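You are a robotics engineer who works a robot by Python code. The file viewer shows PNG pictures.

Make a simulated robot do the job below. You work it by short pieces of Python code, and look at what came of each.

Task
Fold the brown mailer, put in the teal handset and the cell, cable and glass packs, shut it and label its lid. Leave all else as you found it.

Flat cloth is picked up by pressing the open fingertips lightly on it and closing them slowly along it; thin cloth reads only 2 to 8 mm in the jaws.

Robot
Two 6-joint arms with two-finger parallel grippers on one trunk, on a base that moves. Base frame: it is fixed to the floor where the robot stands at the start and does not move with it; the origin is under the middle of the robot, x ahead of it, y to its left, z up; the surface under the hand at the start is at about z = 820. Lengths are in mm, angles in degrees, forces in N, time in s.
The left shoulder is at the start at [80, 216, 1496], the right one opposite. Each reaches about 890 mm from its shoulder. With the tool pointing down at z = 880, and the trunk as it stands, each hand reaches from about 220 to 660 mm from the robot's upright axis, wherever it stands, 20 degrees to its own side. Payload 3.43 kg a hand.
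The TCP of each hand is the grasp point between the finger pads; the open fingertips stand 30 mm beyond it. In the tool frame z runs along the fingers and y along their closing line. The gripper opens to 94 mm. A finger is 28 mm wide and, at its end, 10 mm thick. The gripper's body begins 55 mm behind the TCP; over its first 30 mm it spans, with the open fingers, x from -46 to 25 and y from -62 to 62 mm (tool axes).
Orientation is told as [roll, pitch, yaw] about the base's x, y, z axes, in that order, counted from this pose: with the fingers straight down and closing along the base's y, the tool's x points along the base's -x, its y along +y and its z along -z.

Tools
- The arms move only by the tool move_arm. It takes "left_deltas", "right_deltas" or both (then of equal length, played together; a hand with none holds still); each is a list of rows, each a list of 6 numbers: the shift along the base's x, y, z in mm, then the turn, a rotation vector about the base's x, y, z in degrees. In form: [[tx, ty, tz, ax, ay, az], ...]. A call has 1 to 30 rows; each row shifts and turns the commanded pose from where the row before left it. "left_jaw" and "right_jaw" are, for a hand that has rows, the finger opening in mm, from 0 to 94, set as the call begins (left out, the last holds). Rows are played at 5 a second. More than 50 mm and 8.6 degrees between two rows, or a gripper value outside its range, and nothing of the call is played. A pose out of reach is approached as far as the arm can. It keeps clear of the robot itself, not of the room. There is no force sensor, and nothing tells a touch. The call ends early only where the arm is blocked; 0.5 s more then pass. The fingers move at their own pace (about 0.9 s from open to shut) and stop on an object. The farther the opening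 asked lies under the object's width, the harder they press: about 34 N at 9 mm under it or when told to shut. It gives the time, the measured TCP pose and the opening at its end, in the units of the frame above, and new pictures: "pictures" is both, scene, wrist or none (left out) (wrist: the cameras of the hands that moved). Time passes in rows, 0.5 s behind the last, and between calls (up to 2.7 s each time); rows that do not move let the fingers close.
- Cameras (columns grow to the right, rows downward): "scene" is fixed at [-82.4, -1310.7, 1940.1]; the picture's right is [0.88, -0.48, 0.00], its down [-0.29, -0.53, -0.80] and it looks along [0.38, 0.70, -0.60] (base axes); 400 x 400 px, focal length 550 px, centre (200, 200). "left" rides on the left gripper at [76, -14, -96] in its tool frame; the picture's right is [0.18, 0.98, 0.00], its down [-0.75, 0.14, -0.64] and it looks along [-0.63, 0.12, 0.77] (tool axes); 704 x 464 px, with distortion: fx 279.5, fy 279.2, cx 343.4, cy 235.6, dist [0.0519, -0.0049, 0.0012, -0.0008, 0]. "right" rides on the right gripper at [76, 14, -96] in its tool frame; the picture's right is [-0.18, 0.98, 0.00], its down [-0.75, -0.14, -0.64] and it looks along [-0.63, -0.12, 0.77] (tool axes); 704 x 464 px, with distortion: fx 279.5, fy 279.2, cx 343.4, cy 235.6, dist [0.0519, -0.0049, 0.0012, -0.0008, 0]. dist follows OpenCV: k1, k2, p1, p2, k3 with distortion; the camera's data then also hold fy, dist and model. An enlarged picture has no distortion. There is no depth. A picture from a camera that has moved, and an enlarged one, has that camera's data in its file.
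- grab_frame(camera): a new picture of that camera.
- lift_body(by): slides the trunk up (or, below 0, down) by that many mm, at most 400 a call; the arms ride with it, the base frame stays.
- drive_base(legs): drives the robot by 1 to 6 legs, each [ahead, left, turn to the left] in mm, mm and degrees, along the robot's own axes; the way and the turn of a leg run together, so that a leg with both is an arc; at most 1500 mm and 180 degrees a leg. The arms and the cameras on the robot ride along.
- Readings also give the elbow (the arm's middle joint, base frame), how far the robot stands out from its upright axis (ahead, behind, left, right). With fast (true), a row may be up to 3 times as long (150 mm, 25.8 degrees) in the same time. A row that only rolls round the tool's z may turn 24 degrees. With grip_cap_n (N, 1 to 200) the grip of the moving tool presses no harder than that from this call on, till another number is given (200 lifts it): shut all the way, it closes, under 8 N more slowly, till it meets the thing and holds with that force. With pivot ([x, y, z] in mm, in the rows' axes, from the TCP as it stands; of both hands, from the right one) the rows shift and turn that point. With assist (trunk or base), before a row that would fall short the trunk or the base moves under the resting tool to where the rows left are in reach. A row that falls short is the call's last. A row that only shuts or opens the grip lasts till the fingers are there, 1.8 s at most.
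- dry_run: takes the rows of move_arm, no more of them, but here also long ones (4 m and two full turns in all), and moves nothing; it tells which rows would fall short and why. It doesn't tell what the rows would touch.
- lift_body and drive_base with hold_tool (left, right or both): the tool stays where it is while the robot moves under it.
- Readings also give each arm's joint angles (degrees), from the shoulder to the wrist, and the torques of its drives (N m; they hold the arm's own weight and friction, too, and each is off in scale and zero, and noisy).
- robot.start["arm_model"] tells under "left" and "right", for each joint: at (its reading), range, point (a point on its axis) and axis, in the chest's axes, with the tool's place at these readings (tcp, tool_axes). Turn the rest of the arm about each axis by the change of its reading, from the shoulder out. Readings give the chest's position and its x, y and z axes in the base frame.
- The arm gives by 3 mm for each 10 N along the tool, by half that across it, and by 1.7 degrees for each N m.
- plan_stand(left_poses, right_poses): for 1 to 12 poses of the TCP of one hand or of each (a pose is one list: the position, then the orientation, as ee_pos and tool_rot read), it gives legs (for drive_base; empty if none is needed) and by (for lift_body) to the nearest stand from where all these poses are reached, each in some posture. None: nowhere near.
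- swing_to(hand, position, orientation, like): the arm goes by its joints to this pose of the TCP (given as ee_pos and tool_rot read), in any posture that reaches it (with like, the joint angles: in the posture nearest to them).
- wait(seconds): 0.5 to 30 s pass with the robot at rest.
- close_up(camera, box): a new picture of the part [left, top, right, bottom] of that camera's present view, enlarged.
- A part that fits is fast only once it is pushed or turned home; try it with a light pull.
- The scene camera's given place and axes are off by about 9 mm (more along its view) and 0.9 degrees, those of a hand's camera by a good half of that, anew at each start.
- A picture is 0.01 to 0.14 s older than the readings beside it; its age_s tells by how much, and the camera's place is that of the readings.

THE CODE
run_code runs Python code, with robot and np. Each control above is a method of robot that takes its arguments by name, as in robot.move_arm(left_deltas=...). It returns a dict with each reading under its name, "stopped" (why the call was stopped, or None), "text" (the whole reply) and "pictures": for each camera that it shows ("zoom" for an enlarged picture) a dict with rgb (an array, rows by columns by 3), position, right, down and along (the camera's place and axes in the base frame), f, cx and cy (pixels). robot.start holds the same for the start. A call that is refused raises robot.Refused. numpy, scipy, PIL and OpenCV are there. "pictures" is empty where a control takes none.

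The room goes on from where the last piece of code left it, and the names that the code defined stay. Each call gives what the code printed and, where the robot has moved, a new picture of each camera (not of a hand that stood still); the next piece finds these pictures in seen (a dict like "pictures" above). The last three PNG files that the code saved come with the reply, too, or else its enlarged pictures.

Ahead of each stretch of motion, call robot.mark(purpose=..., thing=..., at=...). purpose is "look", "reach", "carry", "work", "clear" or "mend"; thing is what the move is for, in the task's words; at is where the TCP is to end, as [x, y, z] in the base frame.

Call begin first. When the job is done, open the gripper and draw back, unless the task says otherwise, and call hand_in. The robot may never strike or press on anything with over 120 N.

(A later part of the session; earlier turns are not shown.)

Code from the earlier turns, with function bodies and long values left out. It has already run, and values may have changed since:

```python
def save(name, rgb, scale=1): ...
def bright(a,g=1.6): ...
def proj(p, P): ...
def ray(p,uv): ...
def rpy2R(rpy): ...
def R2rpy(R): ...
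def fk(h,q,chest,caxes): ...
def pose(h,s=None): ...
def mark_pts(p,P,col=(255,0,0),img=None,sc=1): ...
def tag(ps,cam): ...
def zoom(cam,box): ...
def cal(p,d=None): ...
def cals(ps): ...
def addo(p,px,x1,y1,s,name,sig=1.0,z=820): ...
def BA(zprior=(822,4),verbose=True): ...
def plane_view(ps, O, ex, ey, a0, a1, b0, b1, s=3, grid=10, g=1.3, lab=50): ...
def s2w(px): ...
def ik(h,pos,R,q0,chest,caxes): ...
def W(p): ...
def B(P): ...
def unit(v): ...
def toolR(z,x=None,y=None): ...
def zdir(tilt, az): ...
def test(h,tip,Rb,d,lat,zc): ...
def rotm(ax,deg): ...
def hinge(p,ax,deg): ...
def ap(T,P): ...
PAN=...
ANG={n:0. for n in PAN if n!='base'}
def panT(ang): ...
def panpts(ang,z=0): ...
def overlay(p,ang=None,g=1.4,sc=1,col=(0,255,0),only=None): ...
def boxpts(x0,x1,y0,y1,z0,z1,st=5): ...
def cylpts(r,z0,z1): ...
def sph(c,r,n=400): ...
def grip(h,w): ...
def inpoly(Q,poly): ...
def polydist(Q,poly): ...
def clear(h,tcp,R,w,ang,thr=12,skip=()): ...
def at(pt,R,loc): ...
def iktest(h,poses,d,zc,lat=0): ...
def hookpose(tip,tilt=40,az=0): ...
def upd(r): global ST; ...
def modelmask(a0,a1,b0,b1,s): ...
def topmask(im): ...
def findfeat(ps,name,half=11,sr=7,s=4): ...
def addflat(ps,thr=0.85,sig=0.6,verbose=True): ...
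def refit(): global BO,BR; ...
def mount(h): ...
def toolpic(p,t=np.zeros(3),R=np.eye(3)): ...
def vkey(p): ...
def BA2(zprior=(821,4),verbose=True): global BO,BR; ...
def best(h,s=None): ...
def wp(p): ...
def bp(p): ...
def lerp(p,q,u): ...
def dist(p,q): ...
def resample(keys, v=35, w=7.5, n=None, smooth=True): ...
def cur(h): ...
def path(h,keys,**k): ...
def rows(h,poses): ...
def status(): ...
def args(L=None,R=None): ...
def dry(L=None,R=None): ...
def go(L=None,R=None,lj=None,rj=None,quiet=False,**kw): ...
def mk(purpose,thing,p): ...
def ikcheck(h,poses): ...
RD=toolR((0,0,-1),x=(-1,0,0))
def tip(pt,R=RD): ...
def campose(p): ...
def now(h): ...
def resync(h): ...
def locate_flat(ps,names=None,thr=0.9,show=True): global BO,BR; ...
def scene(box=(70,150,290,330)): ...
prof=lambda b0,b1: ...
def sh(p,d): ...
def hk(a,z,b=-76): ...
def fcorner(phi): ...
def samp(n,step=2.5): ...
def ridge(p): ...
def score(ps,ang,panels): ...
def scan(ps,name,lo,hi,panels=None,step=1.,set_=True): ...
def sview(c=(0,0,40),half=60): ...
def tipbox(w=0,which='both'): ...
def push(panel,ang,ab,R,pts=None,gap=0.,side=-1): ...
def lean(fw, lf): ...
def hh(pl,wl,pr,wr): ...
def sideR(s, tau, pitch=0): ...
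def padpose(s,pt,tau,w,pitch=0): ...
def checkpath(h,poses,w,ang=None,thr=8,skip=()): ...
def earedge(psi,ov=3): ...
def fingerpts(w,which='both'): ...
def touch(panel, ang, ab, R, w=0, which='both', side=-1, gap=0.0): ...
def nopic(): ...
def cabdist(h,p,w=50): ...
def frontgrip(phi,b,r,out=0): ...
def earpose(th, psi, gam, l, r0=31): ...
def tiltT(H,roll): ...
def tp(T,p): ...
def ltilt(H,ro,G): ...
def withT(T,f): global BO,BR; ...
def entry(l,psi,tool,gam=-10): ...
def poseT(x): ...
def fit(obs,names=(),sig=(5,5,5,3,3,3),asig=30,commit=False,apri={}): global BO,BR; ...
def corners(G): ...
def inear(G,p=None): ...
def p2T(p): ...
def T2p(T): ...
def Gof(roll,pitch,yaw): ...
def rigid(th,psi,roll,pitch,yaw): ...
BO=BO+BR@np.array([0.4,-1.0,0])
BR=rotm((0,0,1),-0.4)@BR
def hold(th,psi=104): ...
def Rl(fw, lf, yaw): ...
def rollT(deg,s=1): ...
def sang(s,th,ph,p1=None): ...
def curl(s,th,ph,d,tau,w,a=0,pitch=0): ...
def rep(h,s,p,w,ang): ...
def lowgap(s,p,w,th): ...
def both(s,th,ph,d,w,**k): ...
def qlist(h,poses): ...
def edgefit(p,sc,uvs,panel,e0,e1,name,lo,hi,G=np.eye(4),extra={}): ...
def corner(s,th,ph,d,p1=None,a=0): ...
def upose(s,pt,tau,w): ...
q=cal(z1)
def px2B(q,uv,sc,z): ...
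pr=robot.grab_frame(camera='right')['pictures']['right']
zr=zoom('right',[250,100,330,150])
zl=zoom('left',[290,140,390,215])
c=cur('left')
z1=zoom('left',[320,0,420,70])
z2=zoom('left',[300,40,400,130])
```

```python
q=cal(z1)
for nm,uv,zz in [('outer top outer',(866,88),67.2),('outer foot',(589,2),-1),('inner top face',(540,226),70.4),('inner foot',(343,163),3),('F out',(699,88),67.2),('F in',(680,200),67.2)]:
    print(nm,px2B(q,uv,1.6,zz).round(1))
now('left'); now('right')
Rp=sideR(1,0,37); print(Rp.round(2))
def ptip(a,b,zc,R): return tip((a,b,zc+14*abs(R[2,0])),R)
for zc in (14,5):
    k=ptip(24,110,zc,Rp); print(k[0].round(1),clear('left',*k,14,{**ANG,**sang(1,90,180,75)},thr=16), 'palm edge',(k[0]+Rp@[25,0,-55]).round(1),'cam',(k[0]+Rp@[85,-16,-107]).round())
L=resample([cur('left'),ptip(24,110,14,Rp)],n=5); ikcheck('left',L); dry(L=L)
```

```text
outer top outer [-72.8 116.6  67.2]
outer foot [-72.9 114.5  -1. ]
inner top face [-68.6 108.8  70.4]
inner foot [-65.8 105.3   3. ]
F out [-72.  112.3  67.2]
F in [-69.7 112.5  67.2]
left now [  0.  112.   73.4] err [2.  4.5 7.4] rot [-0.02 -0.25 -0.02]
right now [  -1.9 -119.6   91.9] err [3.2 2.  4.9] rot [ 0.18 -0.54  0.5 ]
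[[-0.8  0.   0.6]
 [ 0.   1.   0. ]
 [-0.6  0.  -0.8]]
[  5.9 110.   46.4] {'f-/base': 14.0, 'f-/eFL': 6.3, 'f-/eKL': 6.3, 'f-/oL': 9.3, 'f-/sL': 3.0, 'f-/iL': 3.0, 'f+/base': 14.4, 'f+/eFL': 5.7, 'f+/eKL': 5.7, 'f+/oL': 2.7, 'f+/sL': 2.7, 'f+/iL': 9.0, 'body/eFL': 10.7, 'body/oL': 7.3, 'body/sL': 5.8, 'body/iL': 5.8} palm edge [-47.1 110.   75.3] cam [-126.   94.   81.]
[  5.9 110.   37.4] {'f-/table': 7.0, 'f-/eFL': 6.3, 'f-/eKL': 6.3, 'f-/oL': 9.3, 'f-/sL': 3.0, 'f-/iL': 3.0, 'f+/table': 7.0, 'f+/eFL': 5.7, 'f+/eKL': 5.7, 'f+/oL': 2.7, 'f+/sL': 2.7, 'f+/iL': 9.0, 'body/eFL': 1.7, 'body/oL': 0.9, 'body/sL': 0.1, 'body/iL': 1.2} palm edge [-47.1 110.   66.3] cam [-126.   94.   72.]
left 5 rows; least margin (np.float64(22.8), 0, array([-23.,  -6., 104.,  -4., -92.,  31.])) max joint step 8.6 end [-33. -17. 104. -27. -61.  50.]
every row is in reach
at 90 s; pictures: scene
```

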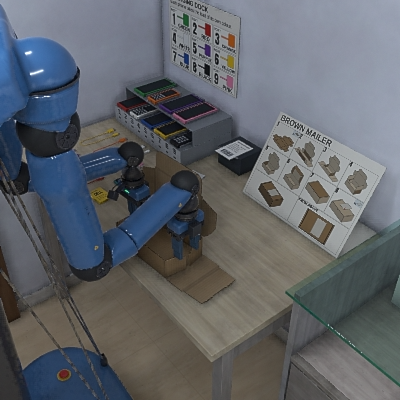

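```python
BO=BO+BR@np.array([0.3,1.8,0])
c=cur('left'); k=ptip(22,107,13.5,Rp)
L=[sh(c,(0,0,6))]+resample([sh(c,(0,0,6)),k],n=5)
mk('mend','left inner wall of the mailer',k)
r=go(L=L,lj=18)
pl=robot.grab_frame(camera='left')['pictures']['left']; pl['cam']='left'
ANG.update(sang(1,89,174,72))
save('r.png',overlay(pl,sc=1.6,only=['F','base','K','oL','sL','iL']))
U=proj(cal(pl),np.array([W((-69,110,68))]))[0]; print(U)
z1=zoom('left',[int(U[0]-60),int(U[1]-40),int(U[0]+60),int(U[1]+40)]); z1['cam']='left'; save('l.png',bright(z1['rgb'],1.6),1.6)
```

```text
left cmd [  3.9 107.   45.9] err [2.3 2.6 0.4] fk err [2.  1.6 1.1] rot [-0.2 -0.2  0.2] jaw 18.0 q [-33. -18. 105. -28. -61.  50.] tq [-0.04  3.2   5.99 -0.57  0.39 -0.06]
right cmd [  -5.3 -123.4   87. ] err [2.4 1.3 3.7] fk err [ 2.4 -0.1  4.2] rot [ 0.1 -0.3  0.2] jaw 50.8 q [ -14.    1.  103.    0. -104.   95.] tq [-0.71  4.33  2.93  0.1  -0.01 -0.04]
t 91.3 chest [-16.2, -195.0, 1440.2] stopped None
[385.07434283 234.29272728]
at 91 s; pictures: scene, left, r.png, l.png
```

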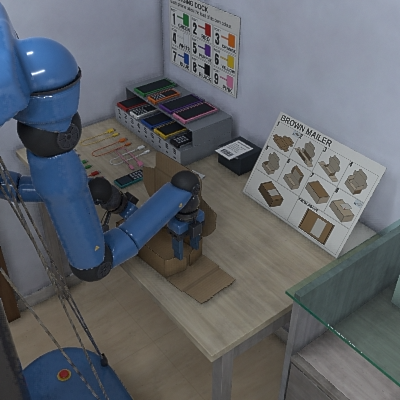

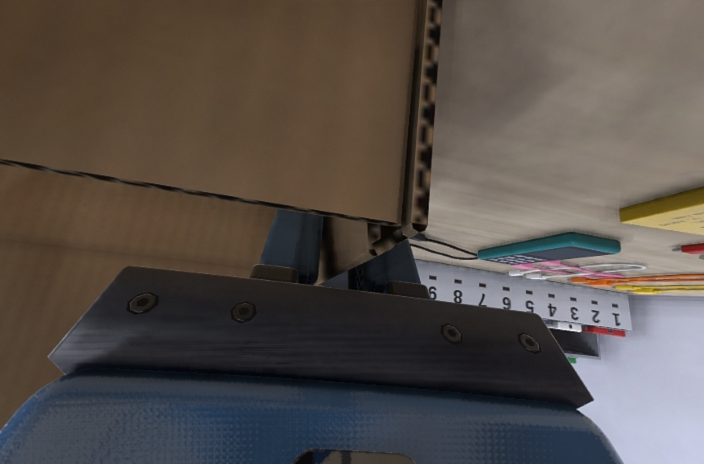

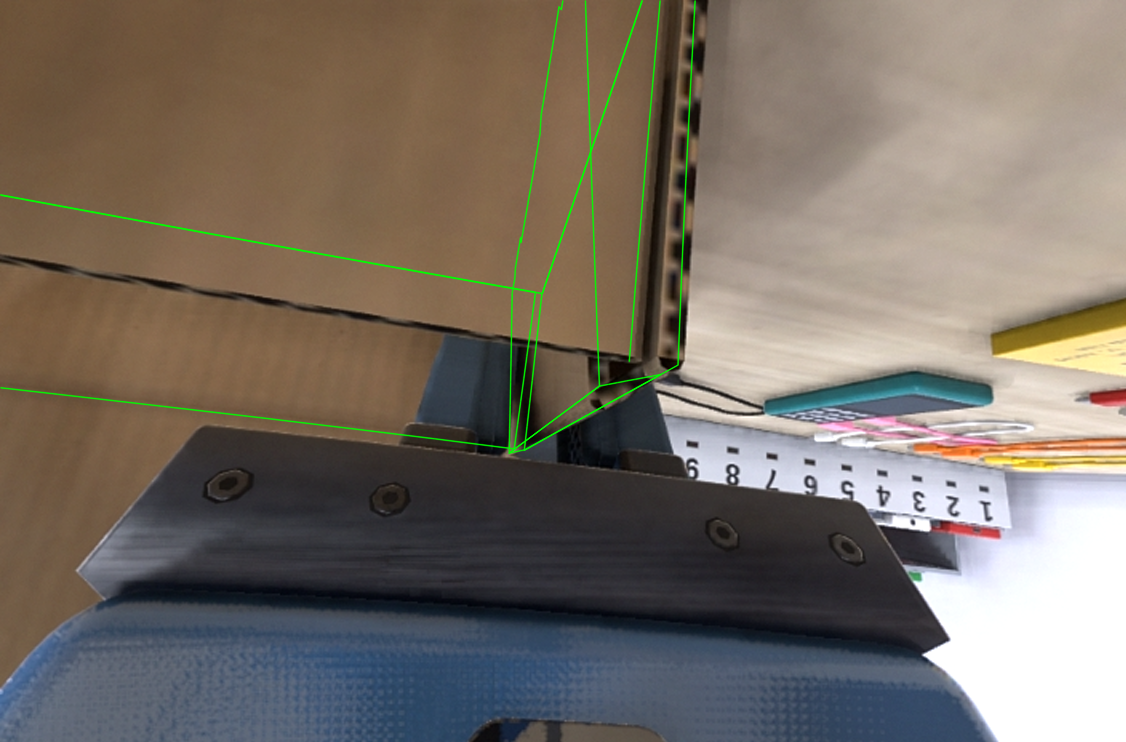

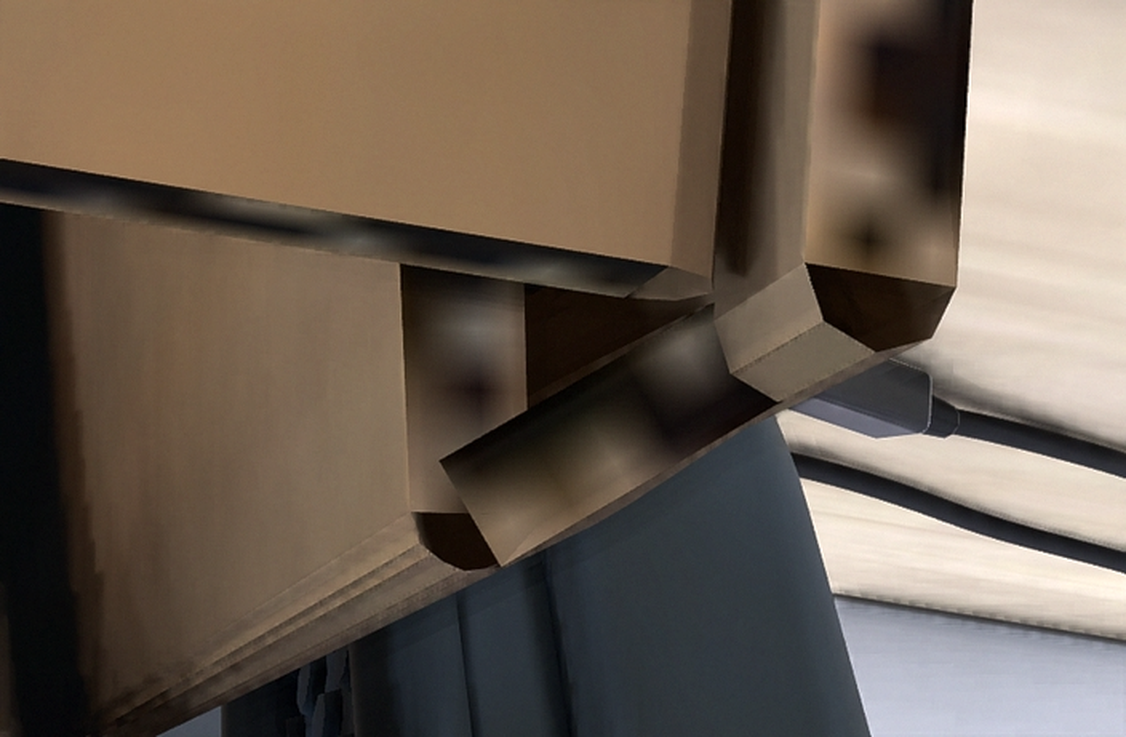

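```python
c=cur('left'); k=sh(c,(0,0.8,-1))
mk('work','left inner wall of the mailer',sh(k,(0,0,-16)))
r=go(L=[k,k],lj=9)
z1=zoom('left',[325,194,445,274]); z1['cam']='left'; save('l.png',bright(z1['rgb'],1.6),1.6)
```

```text
left cmd [  3.9 107.8  44.9] err [1.7 3.1 1.3] fk err [2.2 1.6 1.2] rot [-0.2 -0.2  0.2] jaw 13.0 q [-33. -18. 105. -27. -61.  50.] tq [ 0.19  4.19  6.19 -0.33  0.32 -0.06]
right cmd [  -5.3 -123.4   87. ] err [2.4 1.4 3.7] fk err [2.5 0.  4.1] rot [ 0.1 -0.3  0.2] jaw 50.8 q [ -14.    1.  103.    0. -104.   95.] tq [-0.76  4.43  2.67  0.15  0.09 -0.01]
t 92.0 chest [-16.1, -194.9, 1440.2] stopped None
at 92 s; pictures: scene, left, l.png
```

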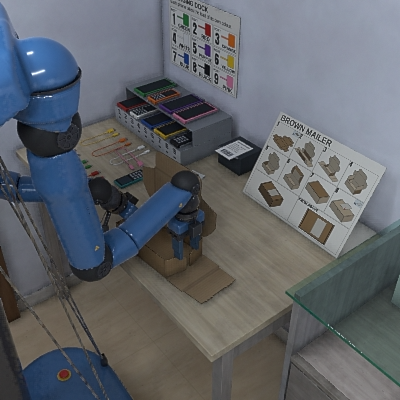

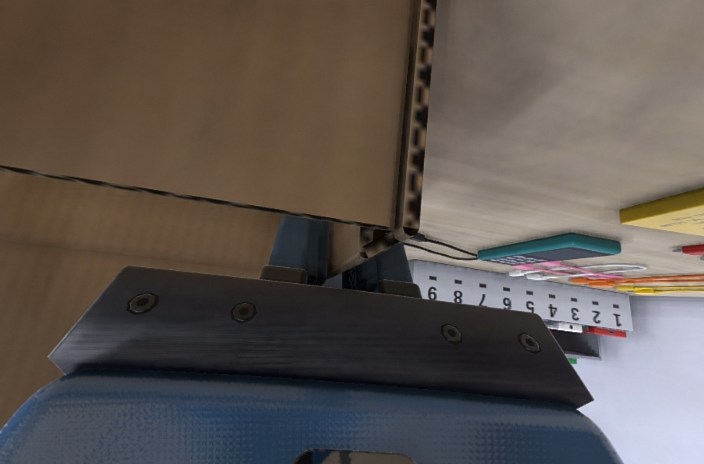

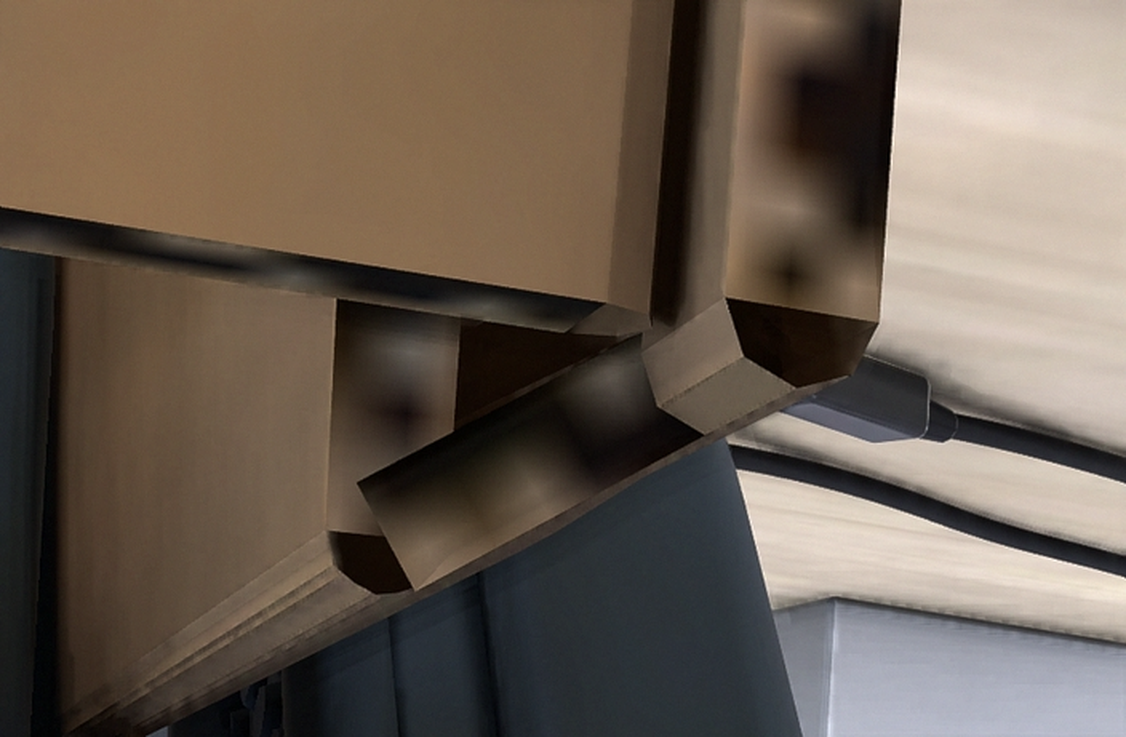

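```python
def px2a(q,uv,sc,a0):
    o=B(q['position']); d=np.array(ray(q,(np.array(uv)+.5)/sc-.5)).reshape(-1)[-3:]@BR
    return o+(a0-o[0])/d[0]*d
q=cal(z1)
P={}
for nm,uv,a0 in [('i_lo',(336,299),-68.85),('i_hi',(329,530),-69),('i2_lo',(461,320),-68.85),('i2_hi',(455,428),-68.95),('o_lo',(743,0),-73),('o_hi',(724,298),-73),('o2_lo',(901,0),-73),('o2_hi',(878,323),-73),('s1',(358,482),-69),('s2',(640,336),-69),('s3',(414,589),-69),('s4',(705,435),-69),('f1',(0,208),-72.5),('f2',(607,302),-72.5)]:
    P[nm]=px2a(q,uv,1.6,a0); print(nm,P[nm].round(2))
ang=lambda u,v: np.degrees(np.arctan2(P[v][1]-P[u][1],P[v][2]-P[u][2]))
print(ang('i_lo','i_hi'),ang('i2_lo','i2_hi'),ang('o_lo','o_hi'),ang('o2_lo','o2_hi'),ang('s2','s1'),ang('s4','s3'),ang('f1','f2'))
zr=sview((0,105,20),22); zr['cam']='scene'; save('s.png',bright(zr['rgb'],1.8),2)
```

```text
i_lo [-68.85 108.18  66.61]
i_hi [-69.   108.47  70.82]
i2_lo [-68.85 110.49  66.64]
i2_hi [-68.95 110.55  68.65]
o_lo [-73.   113.87  61.43]
o_hi [-73.   113.92  66.72]
o2_lo [-73.   116.68  60.93]
o2_hi [-73.   116.61  66.73]
s1 [-69.   108.9   69.89]
s2 [-69.   113.78  66.46]
s3 [-69.   110.09  71.64]
s4 [-69.   115.14  68.1 ]
f1 [-72.5  101.85  67.  ]
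f2 [-72.5  112.08  66.96]
4.010771768852445 1.6688538049806794 0.5646403849859516 -0.6775361924062288 -54.90893615709025 -55.02573686903796 90.19703184349845
at 92 s; pictures: s.png
```

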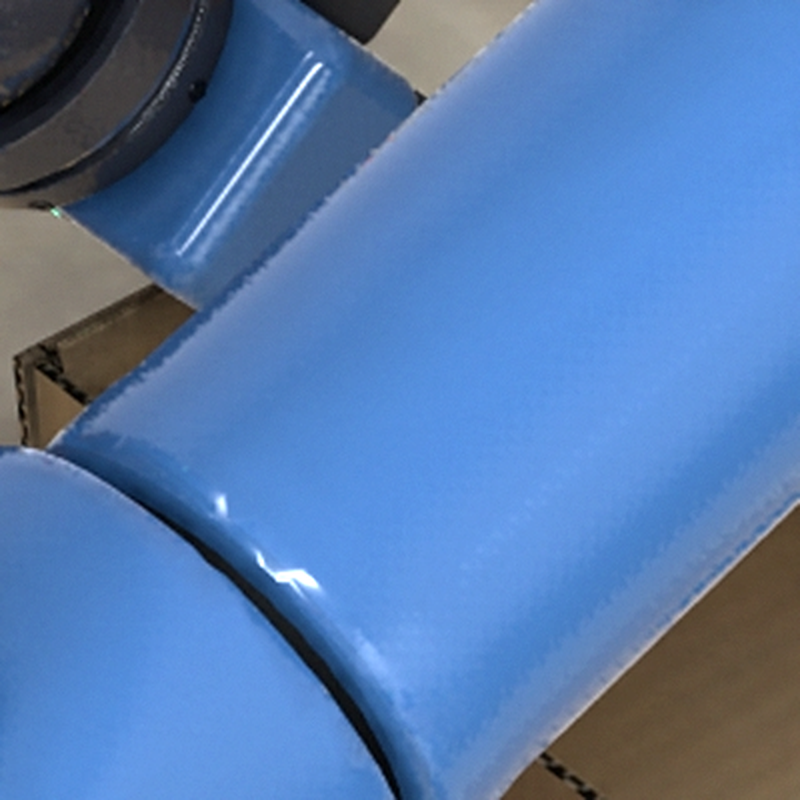

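```python
c=cur('left')
def tl(p,deg,s=1,bz=None): 
    return tp(hinge((0,p[0][1] if bz is None else bz,69),(1,0,0),s*deg),p)
k1=sh(tl(c,3),(0,0,-2)); k2=sh(tl(c,6),(0,0,-4))
print((k2[0]+k2[1]@[0,0,30]).round(1),(c[0]+c[1]@[0,0,30]).round(1))
L=[k1,k2,sh(k2,(0,0,-8)),sh(k2,(0,0,-12))]
r=go(L=L)
z1=zoom('left',[325,194,445,274]); z1['cam']='left'; save('l.png',bright(z1['rgb'],1.6),1.6)
```

```text
[ 22.  112.8  17.2] [ 22.  107.8  20.9]
left cmd [  3.9 110.3  29. ] err [ 1.5  1.9 11.9] fk err [ 1.4  1.6 13.2] rot [-2.   0.1 -0.5] jaw 15.1 q [-35. -16. 103. -30. -63.  50.] tq [-1.73 -3.84 -5.9   2.55 -1.03 -0.32]
right cmd [  -5.3 -123.4   87. ] err [2.2 1.8 3.7] fk err [1.3 2.2 5.1] rot [ 0.1 -0.4  0.2] jaw 50.4 q [ -14.    1.  103.    0. -103.   95.] tq [-1.15  2.97  2.31  0.41 -0.6  -0.03]
t 93.6 chest [-19.9, -193.0, 1440.9] stopped None
at 94 s; pictures: scene, left, l.png
```

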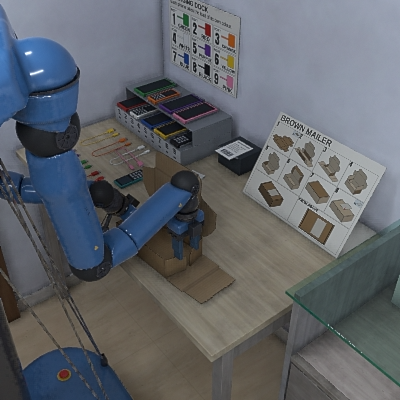

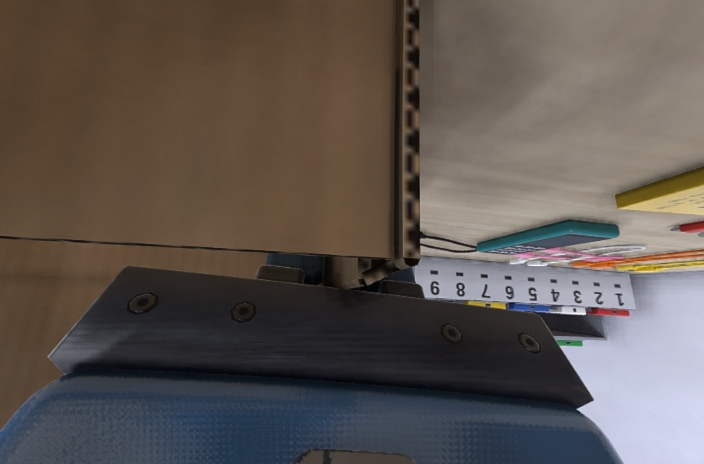

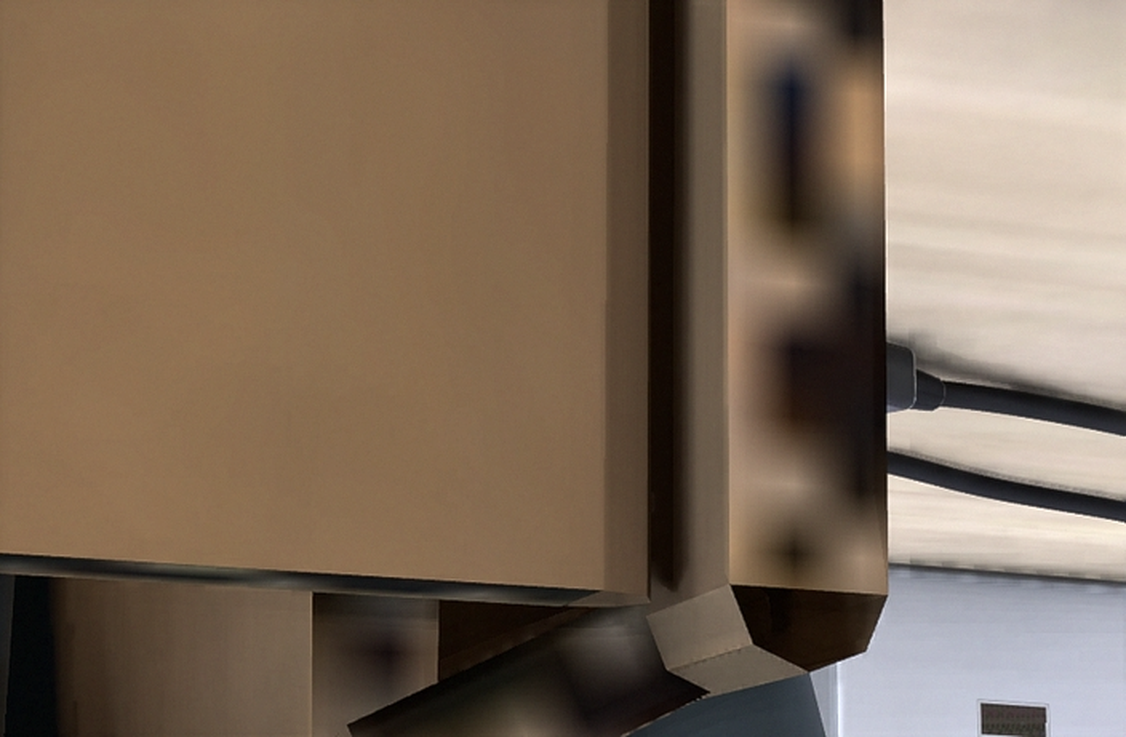

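```python
z1=zoom('left',[335,222,435,292]); z1['cam']='left'; save('l.png',bright(z1['rgb'],1.8),1.6)
z0=zoom('left',[325,194,445,274]); z0['cam']='left'; q=cal(z0)
P={}
for nm,uv,a0 in [('i_lo',(313,593),-68.85),('i_hi',(313,735),-68.96),('i2_lo',(439,601),-68.85),('i2_hi',(438,687),-68.92),('o_lo',(725,0),-73),('o_hi',(729,585),-73),('o2_lo',(884,0),-73),('o2_hi',(888,596),-73),('s1',(347,724),-69),('s2',(600,609),-69),('f1',(0,553),-72.5),('f2',(603,591),-72.5)]:
    P[nm]=px2a(q,uv,1.6,a0); print(nm,P[nm].round(2))
print(ang('i_lo','i_hi'),ang('i2_lo','i2_hi'),ang('o_lo','o_hi'),ang('o2_lo','o2_hi'),ang('s2','s1'),ang('f1','f2'))
```

```text
i_lo [-68.85 106.77  66.52]
i_hi [-68.96 106.83  68.92]
i2_lo [-68.85 108.96  66.52]
i2_hi [-68.92 108.96  68.  ]
o_lo [-73.   112.59  56.84]
o_hi [-73.   112.62  66.59]
o2_lo [-73.   115.35  56.58]
o2_hi [-73.   115.23  66.6 ]
s1 [-69.   107.39  68.71]
s2 [-69.   111.75  66.51]
f1 [-72.5  101.2   66.74]
f2 [-72.5  110.73  66.74]
1.3203349620703797 -0.12903577814300918 0.1453180004630966 -0.6799139063088967 -63.16432599123897 90.05252089718753
at 94 s; pictures: l.png
```

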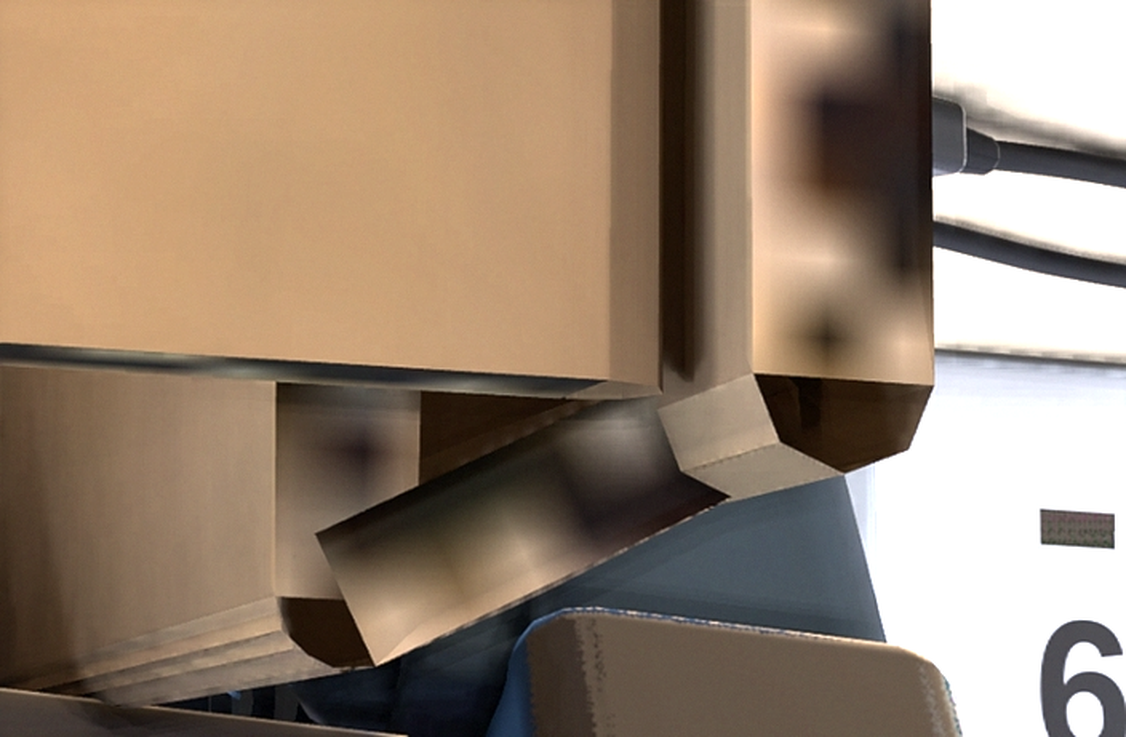

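```python
c=cur('left'); k3=sh(tl(bp(wp((k2[0]+[0,0,0],k2[1]))),-1.2,bz=107.8),(0,0,-12))
print(c[0],k3[0])
r=go(L=[k3,k3,k3],lj=13)
z1=zoom('left',[335,222,435,292]); z1['cam']='left'; save('l.png',bright(z1['rgb'],1.8),1.6)
```

```text
[  3.94554931 110.3207587   29.01658299] [  3.94554931 109.73416539  28.96992943]
left cmd [  3.9 109.7  29. ] err [1.6 2.9 8.9] fk err [0.2 2.4 9.1] rot [-1.   0.9 -0.1] jaw 15.5 q [-34. -16. 102. -30. -64.  50.] tq [-1.53 -1.24 -2.11  1.77  0.32 -0.33]
right cmd [  -5.3 -123.4   87. ] err [2.2 1.8 3.7] fk err [1.3 1.6 4.9] rot [ 0.1 -0.4  0.2] jaw 50.4 q [ -14.    1.  103.    0. -104.   95.] tq [-1.03  3.35  2.37  0.35 -0.46 -0.04]
t 94.3 chest [-19.4, -192.9, 1440.8] stopped None
at 94 s; pictures: scene, left, l.png
```

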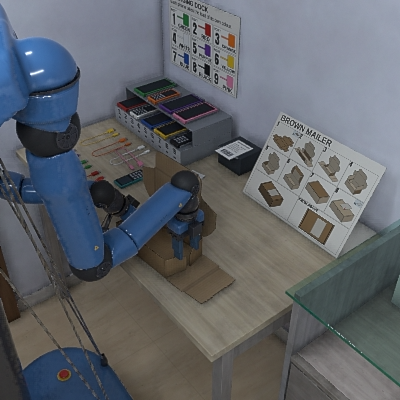

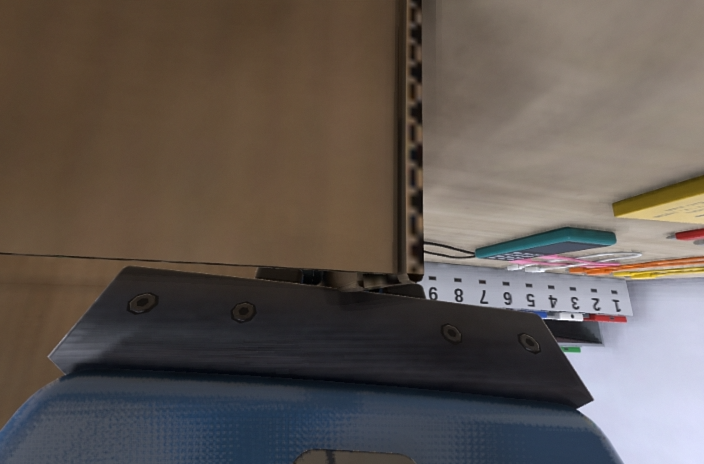

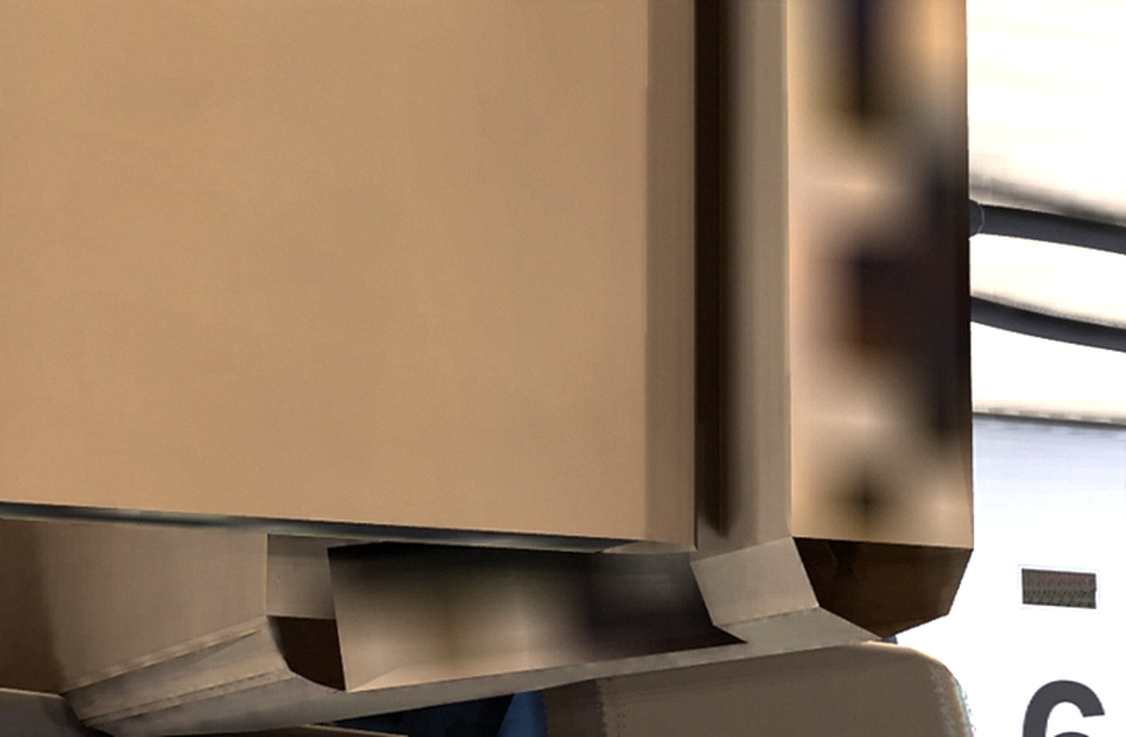

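```python
ANG.update(sang(1,90,180,80)); ANG.update({'F':85,'K':85,'eFR':79,'eKR':79})
def sideP(s,tau,p): return rotm((1,0,0),-s*tau)@rotm((0,1,0),-p)@RD
def curlP(s,th,ph,d,tau,w,p,a=5,p1=None):
    n='L' if s>0 else 'R'
    return touch('i'+n,sang(s,th,ph,p1),(a,s*(188+d)),sideP(s,tau,p),w,'f-' if s>0 else 'f+',-1,0)
c=cur('right')
T1=[tip((-5,-128,85),Rl(2,3,98)),tip((-3,-185,100),Rl(10,18,125)),tip((0,-250,92),Rl(22,36,158)),tip((3,-278,55),sideP(-1,52,22)),tip((5,-272,28),sideP(-1,55,22))]
Rr=path('right',T1,v=38,w=8.4); print(len(Rr))
for p in Rr: print(p[0].round(),cabdist('right',p,30),clear('right',*p,30,ANG,thr=14))
ikcheck('right',Rr); dry(R=Rr)
w_=70
st=[(33,2,48,58,0),(45,3,48,62,w_),(60,10,48,66,w_),(70,24,48,68,w_),(77,44,48,66,w_),(82,64,48,56,w_),(85,80,48,44,w_)]
ks=[]
for th,ph,d,tau,w in st:
    p=curlP(-1,th,ph,d,tau,w,22); ks.append(p); print(round(lowgap(-1,p,w,th),1),cabdist('right',p,w),end=' '); rep('right',-1,p,w,sang(-1,th,ph))
qlist('right',Rr[-1:]+ks)
```

```text
13
[  -6. -130.  109.] 285.0 {'f-/eFR': 12.5}
[  -6. -143.  118.] 265.4 {}
[  -7. -159.  121.] 242.7 {}
[  -7. -175.  124.] 219.9 {}
[  -8. -190.  127.] 197.2 {}
[  -8. -206.  126.] 174.6 {}
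[  -8. -223.  123.] 152.2 {}
[  -9. -239.  120.] 130.0 {}
[  -9. -255.  117.] 108.2 {}
[  -9. -270.  109.] 86.1 {}
[  -9. -284.   93.] 66.8 {}
[  -8. -295.   73.] 51.7 {}
[  -6. -295.   44.] 44.0 {'f-/table': 6.5}
right 13 rows; least margin (np.float64(10.1), 0, array([ -11.,   -0.,  107.,    3., -105.,   86.])) max joint step 12.8 end [ 38.  12.  63.  53. -98. -39.]
every row is in reach
99 60.9 {'oR': 33, 'sR': 1, 'iR': 1} tcp [  -6. -245.   73.] lo [-221.   58.] r 123 up [-221.   58.] {'f+/iR': -0.4}
99 55.8 {'oR': 45, 'sR': 2, 'iR': 2} tcp [  -6. -247.   60.] lo [-239.   16.] r 127 up [-206.   78.] {'f-/table': 7.1, 'f+/iR': 0.0}
99 70.1 {'oR': 60, 'sR': 5, 'iR': 5} tcp [  -6. -216.   81.] lo [-205.   38.] r 99 up [-176.  102.] {'f+/iR': 0.0}
31.3 92.0 {'oR': 70, 'sR': 12, 'iR': 12} tcp [  -6. -182.   91.] lo [-170.   48.] r 75 up [-144.  113.] {'f+/iR': -0.0}
9.1 119.9 {'oR': 77, 'sR': 22, 'iR': 22} tcp [  -6. -150.   91.] lo [-139.   48.] r 55 up [-111.  112.] {'f+/iR': 0.0}
2.1 153.5 {'oR': 82, 'sR': 32, 'iR': 32} tcp [  -6. -130.   88.] lo [-127.   44.] r 46 up [-87. 102.] {'f-/eFR': 0.2, 'f-/eKR': 3.8, 'f-/oR': 2.1, 'f+/iR': -0.0}
3.9 191.2 {'oR': 85, 'sR': 40, 'iR': 40} tcp [  -6. -119.   85.] lo [-125.   40.] r 43 up [-75.  89.] {'f-/eFR': -0.4, 'f-/eKR': 2.3, 'f-/oR': 3.9, 'f+/iR': 0.0}
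[  -6. -295.   44.] [ 38.  12.  63.  53. -98. -39.] 16.7 0.0
[  -6. -245.   73.] [ 33.   5.  75.  58. -99. -30.] 15.6 0.0
[  -6. -247.   60.] [  34.    8.   68.   60. -100.  -32.] 15.5 0.0
[  -6. -216.   81.] [  31.    4.   74.   65. -100.  -27.] 15.0 0.0
[  -6. -182.   91.] [ 27.   1.  79.  67. -98. -23.] 17.2 0.0
[  -6. -150.   91.] [ 22.  -3.  84.  67. -93. -21.] 21.7 0.0
[  -6. -130.   88.] [ 17.  -6.  92.  59. -87. -17.] 27.6 0.0
[  -6. -119.   85.] [ 10.  -9. 100.  48. -82. -13.] 32.8 0.0
at 94 s; pictures: scene
```

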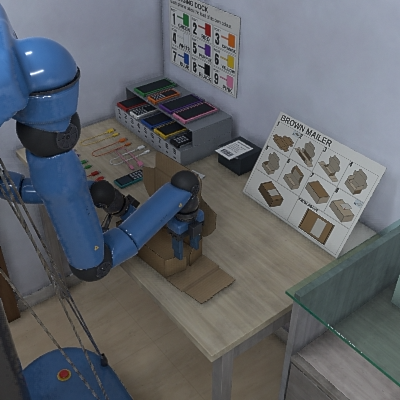

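```python
L0=(np.array([3.9,108.0,34.0]),Rp); c=cur('left')
n=len(Rr); L=[lerp(c,L0,.5),L0]+[L0]*(n-6)+[tp(rollT(x,-1),L0) for x in (3,7,10.5,13)]
ikcheck('left',L); print(L[-1][0],clear('left',*L[-1],13,{},thr=14,skip=[k for k in PAN]))
mk('reach','right side wall of the mailer',Rr[-1])
r=go(L=L,R=Rr,lj=0,rj=0)
pr=robot.grab_frame(camera='right')['pictures']['right']; pr['cam']='right'
save('r.png',withT(rollT(11,-1),lambda: overlay(pr,sc=1.6,only=['F','eFR','base','K','eKR','oR','iR'])))
z=sview((0,-60,40),75); z['cam']='scene'; save('s.png',bright(z['rgb'],1.4),2.5)
```

```text
left 13 rows; least margin (np.float64(42.5), 12, array([-25., -21., 104., -15., -47.,  44.])) max joint step 4.0 end [-25. -21. 104. -15. -47.  44.]
[  3.9        116.23407661  34.26956292] {'f-/table': 6.2, 'f+/table': 1.0}
left cmd [  3.9 116.2  34.3] err [2.5 1.6 3.2] fk err [2.  1.6 2.8] rot [-0.1  1.  -0.3] jaw 13.0 q [-24. -22. 106. -12. -48.  42.] tq [-0.73  2.86  4.3  -0.17  0.89 -0.01]
right cmd [  -6.2 -294.8   44. ] err [-0.2 -0.5 -1.7] fk err [ 0.5  0.1 -3.1] rot [ 0.1 -0.1 -0. ] jaw 0.2 q [ 38.  11.  63.  53. -98. -39.] tq [-0.01 11.03  5.69  0.74 -0.32 -0.02]
t 97.4 chest [-15.2, -194.3, 1439.4] stopped None
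at 97 s; pictures: scene, right, left, r.png, s.png
```

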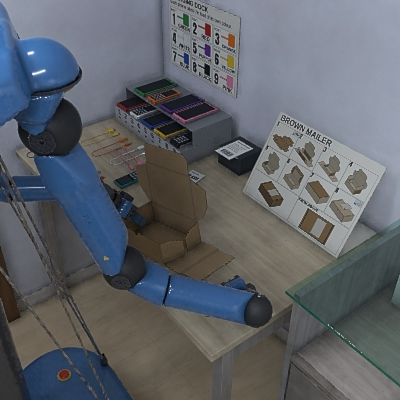

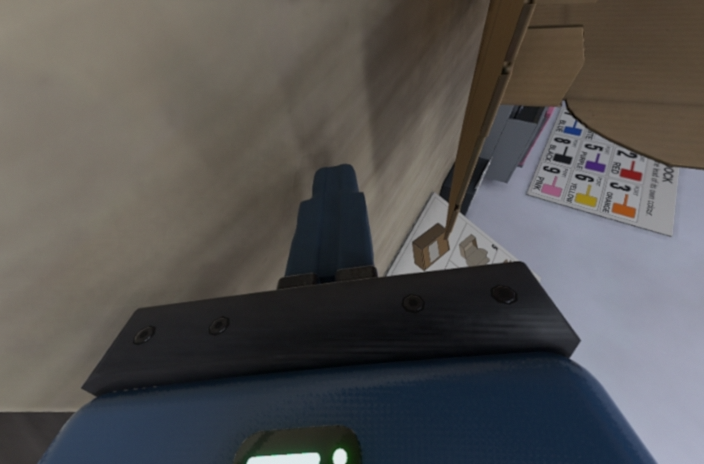

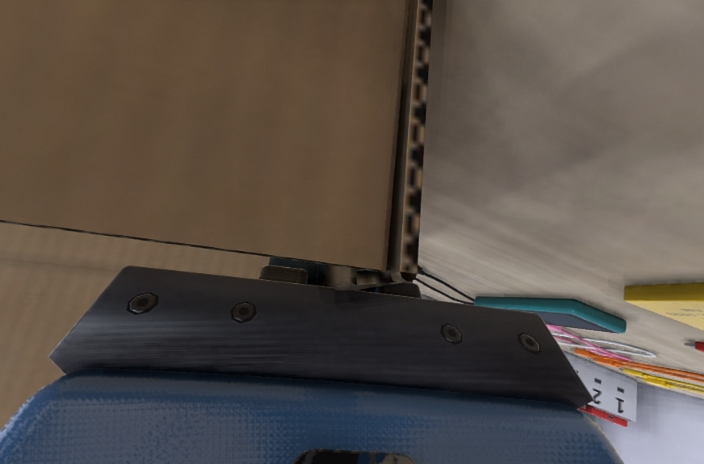

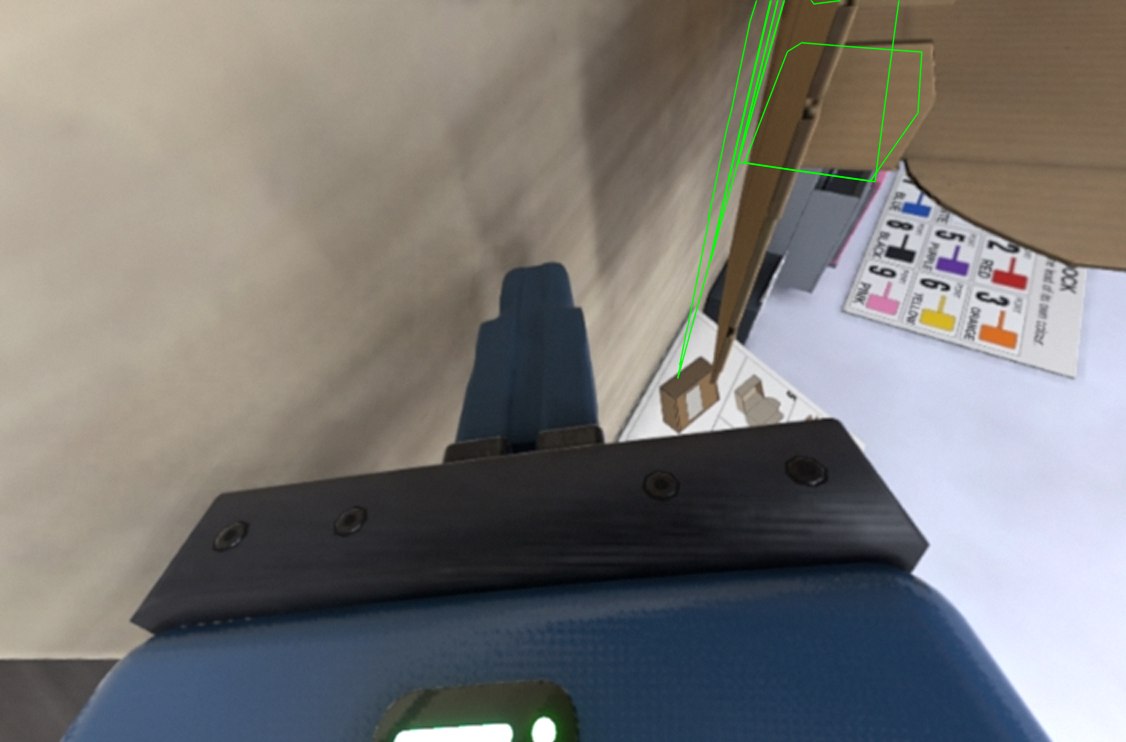

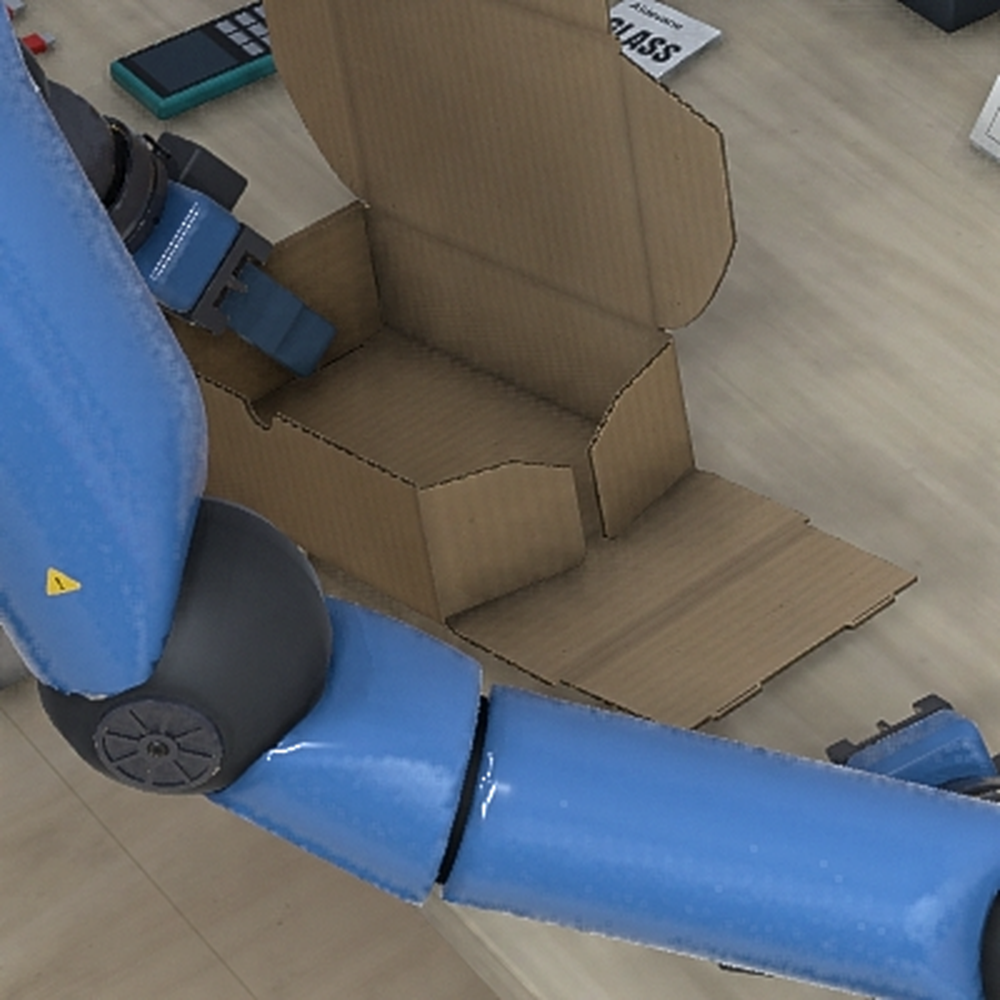

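```python
RB=np.array([0.3,0,-1.5]); Rr=[]; L=[]
for ro,th,tau,gap in [(13,0,56,8),(10,8,57,0),(5,23,58,0),(0,38,61,0)]:
    T=rollT(ro*14/13,-1); Rrel=T[:3,:3].T@sideP(-1,tau,22)
    k=tp(T,touch('iR',sang(-1,th,2*(th>0)),(5,-(188+50)),Rrel,0,'f+',-1,gap)); Rr.append(sh(k,-RB)); L.append(tp(rollT(ro,-1),L0)); print(k[0].round(1))
Rr=[lerp(cur('right'),Rr[0],.5)]+Rr; L=[L[0]]+L
mk('work','right side wall of the mailer',Rr[-1])
r=go(L=L,R=Rr)
pr=robot.grab_frame(camera='right')['pictures']['right']; pr['cam']='right'
ANG.update(sang(-1,38,2))
save('r.png',overlay(pr,sc=1.6,only=['F','eFR','base','K','eKR','oR','iR']))
z=sview((0,-30,40),60); z['cam']='scene'; save('s.png',overlay(z,sc=2.5,only=['F','eFR','K','eKR','oR','iR','oL','iL']))
```

```text
[  -6.2 -259.3   70.6]
[  -6.2 -257.8   80.4]
[  -6.2 -250.5   86.1]
[  -6.2 -241.6   81. ]
left cmd [  3.9 108.   34. ] err [2.  2.5 3.6] fk err [2.1 2.5 3.4] rot [-0.9  0.9  0.3] jaw 13.0 q [-32. -18. 104. -26. -60.  50.] tq [-0.6   3.52  4.39 -0.1   0.78 -0.27]
right cmd [  -6.5 -241.6   82.5] err [ 0.1  0.3 -1.1] fk err [ 1.3  1.2 -1.9] rot [-0.2  0.1 -0. ] jaw 0.2 q [  33.    5.   77.   60. -101.  -27.] tq [-1.46  9.01  6.36  1.19 -0.3   0.03]
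t 98.8 chest [-14.8, -194.2, 1439.3] stopped None
at 99 s; pictures: scene, right, left, r.png, s.png
```

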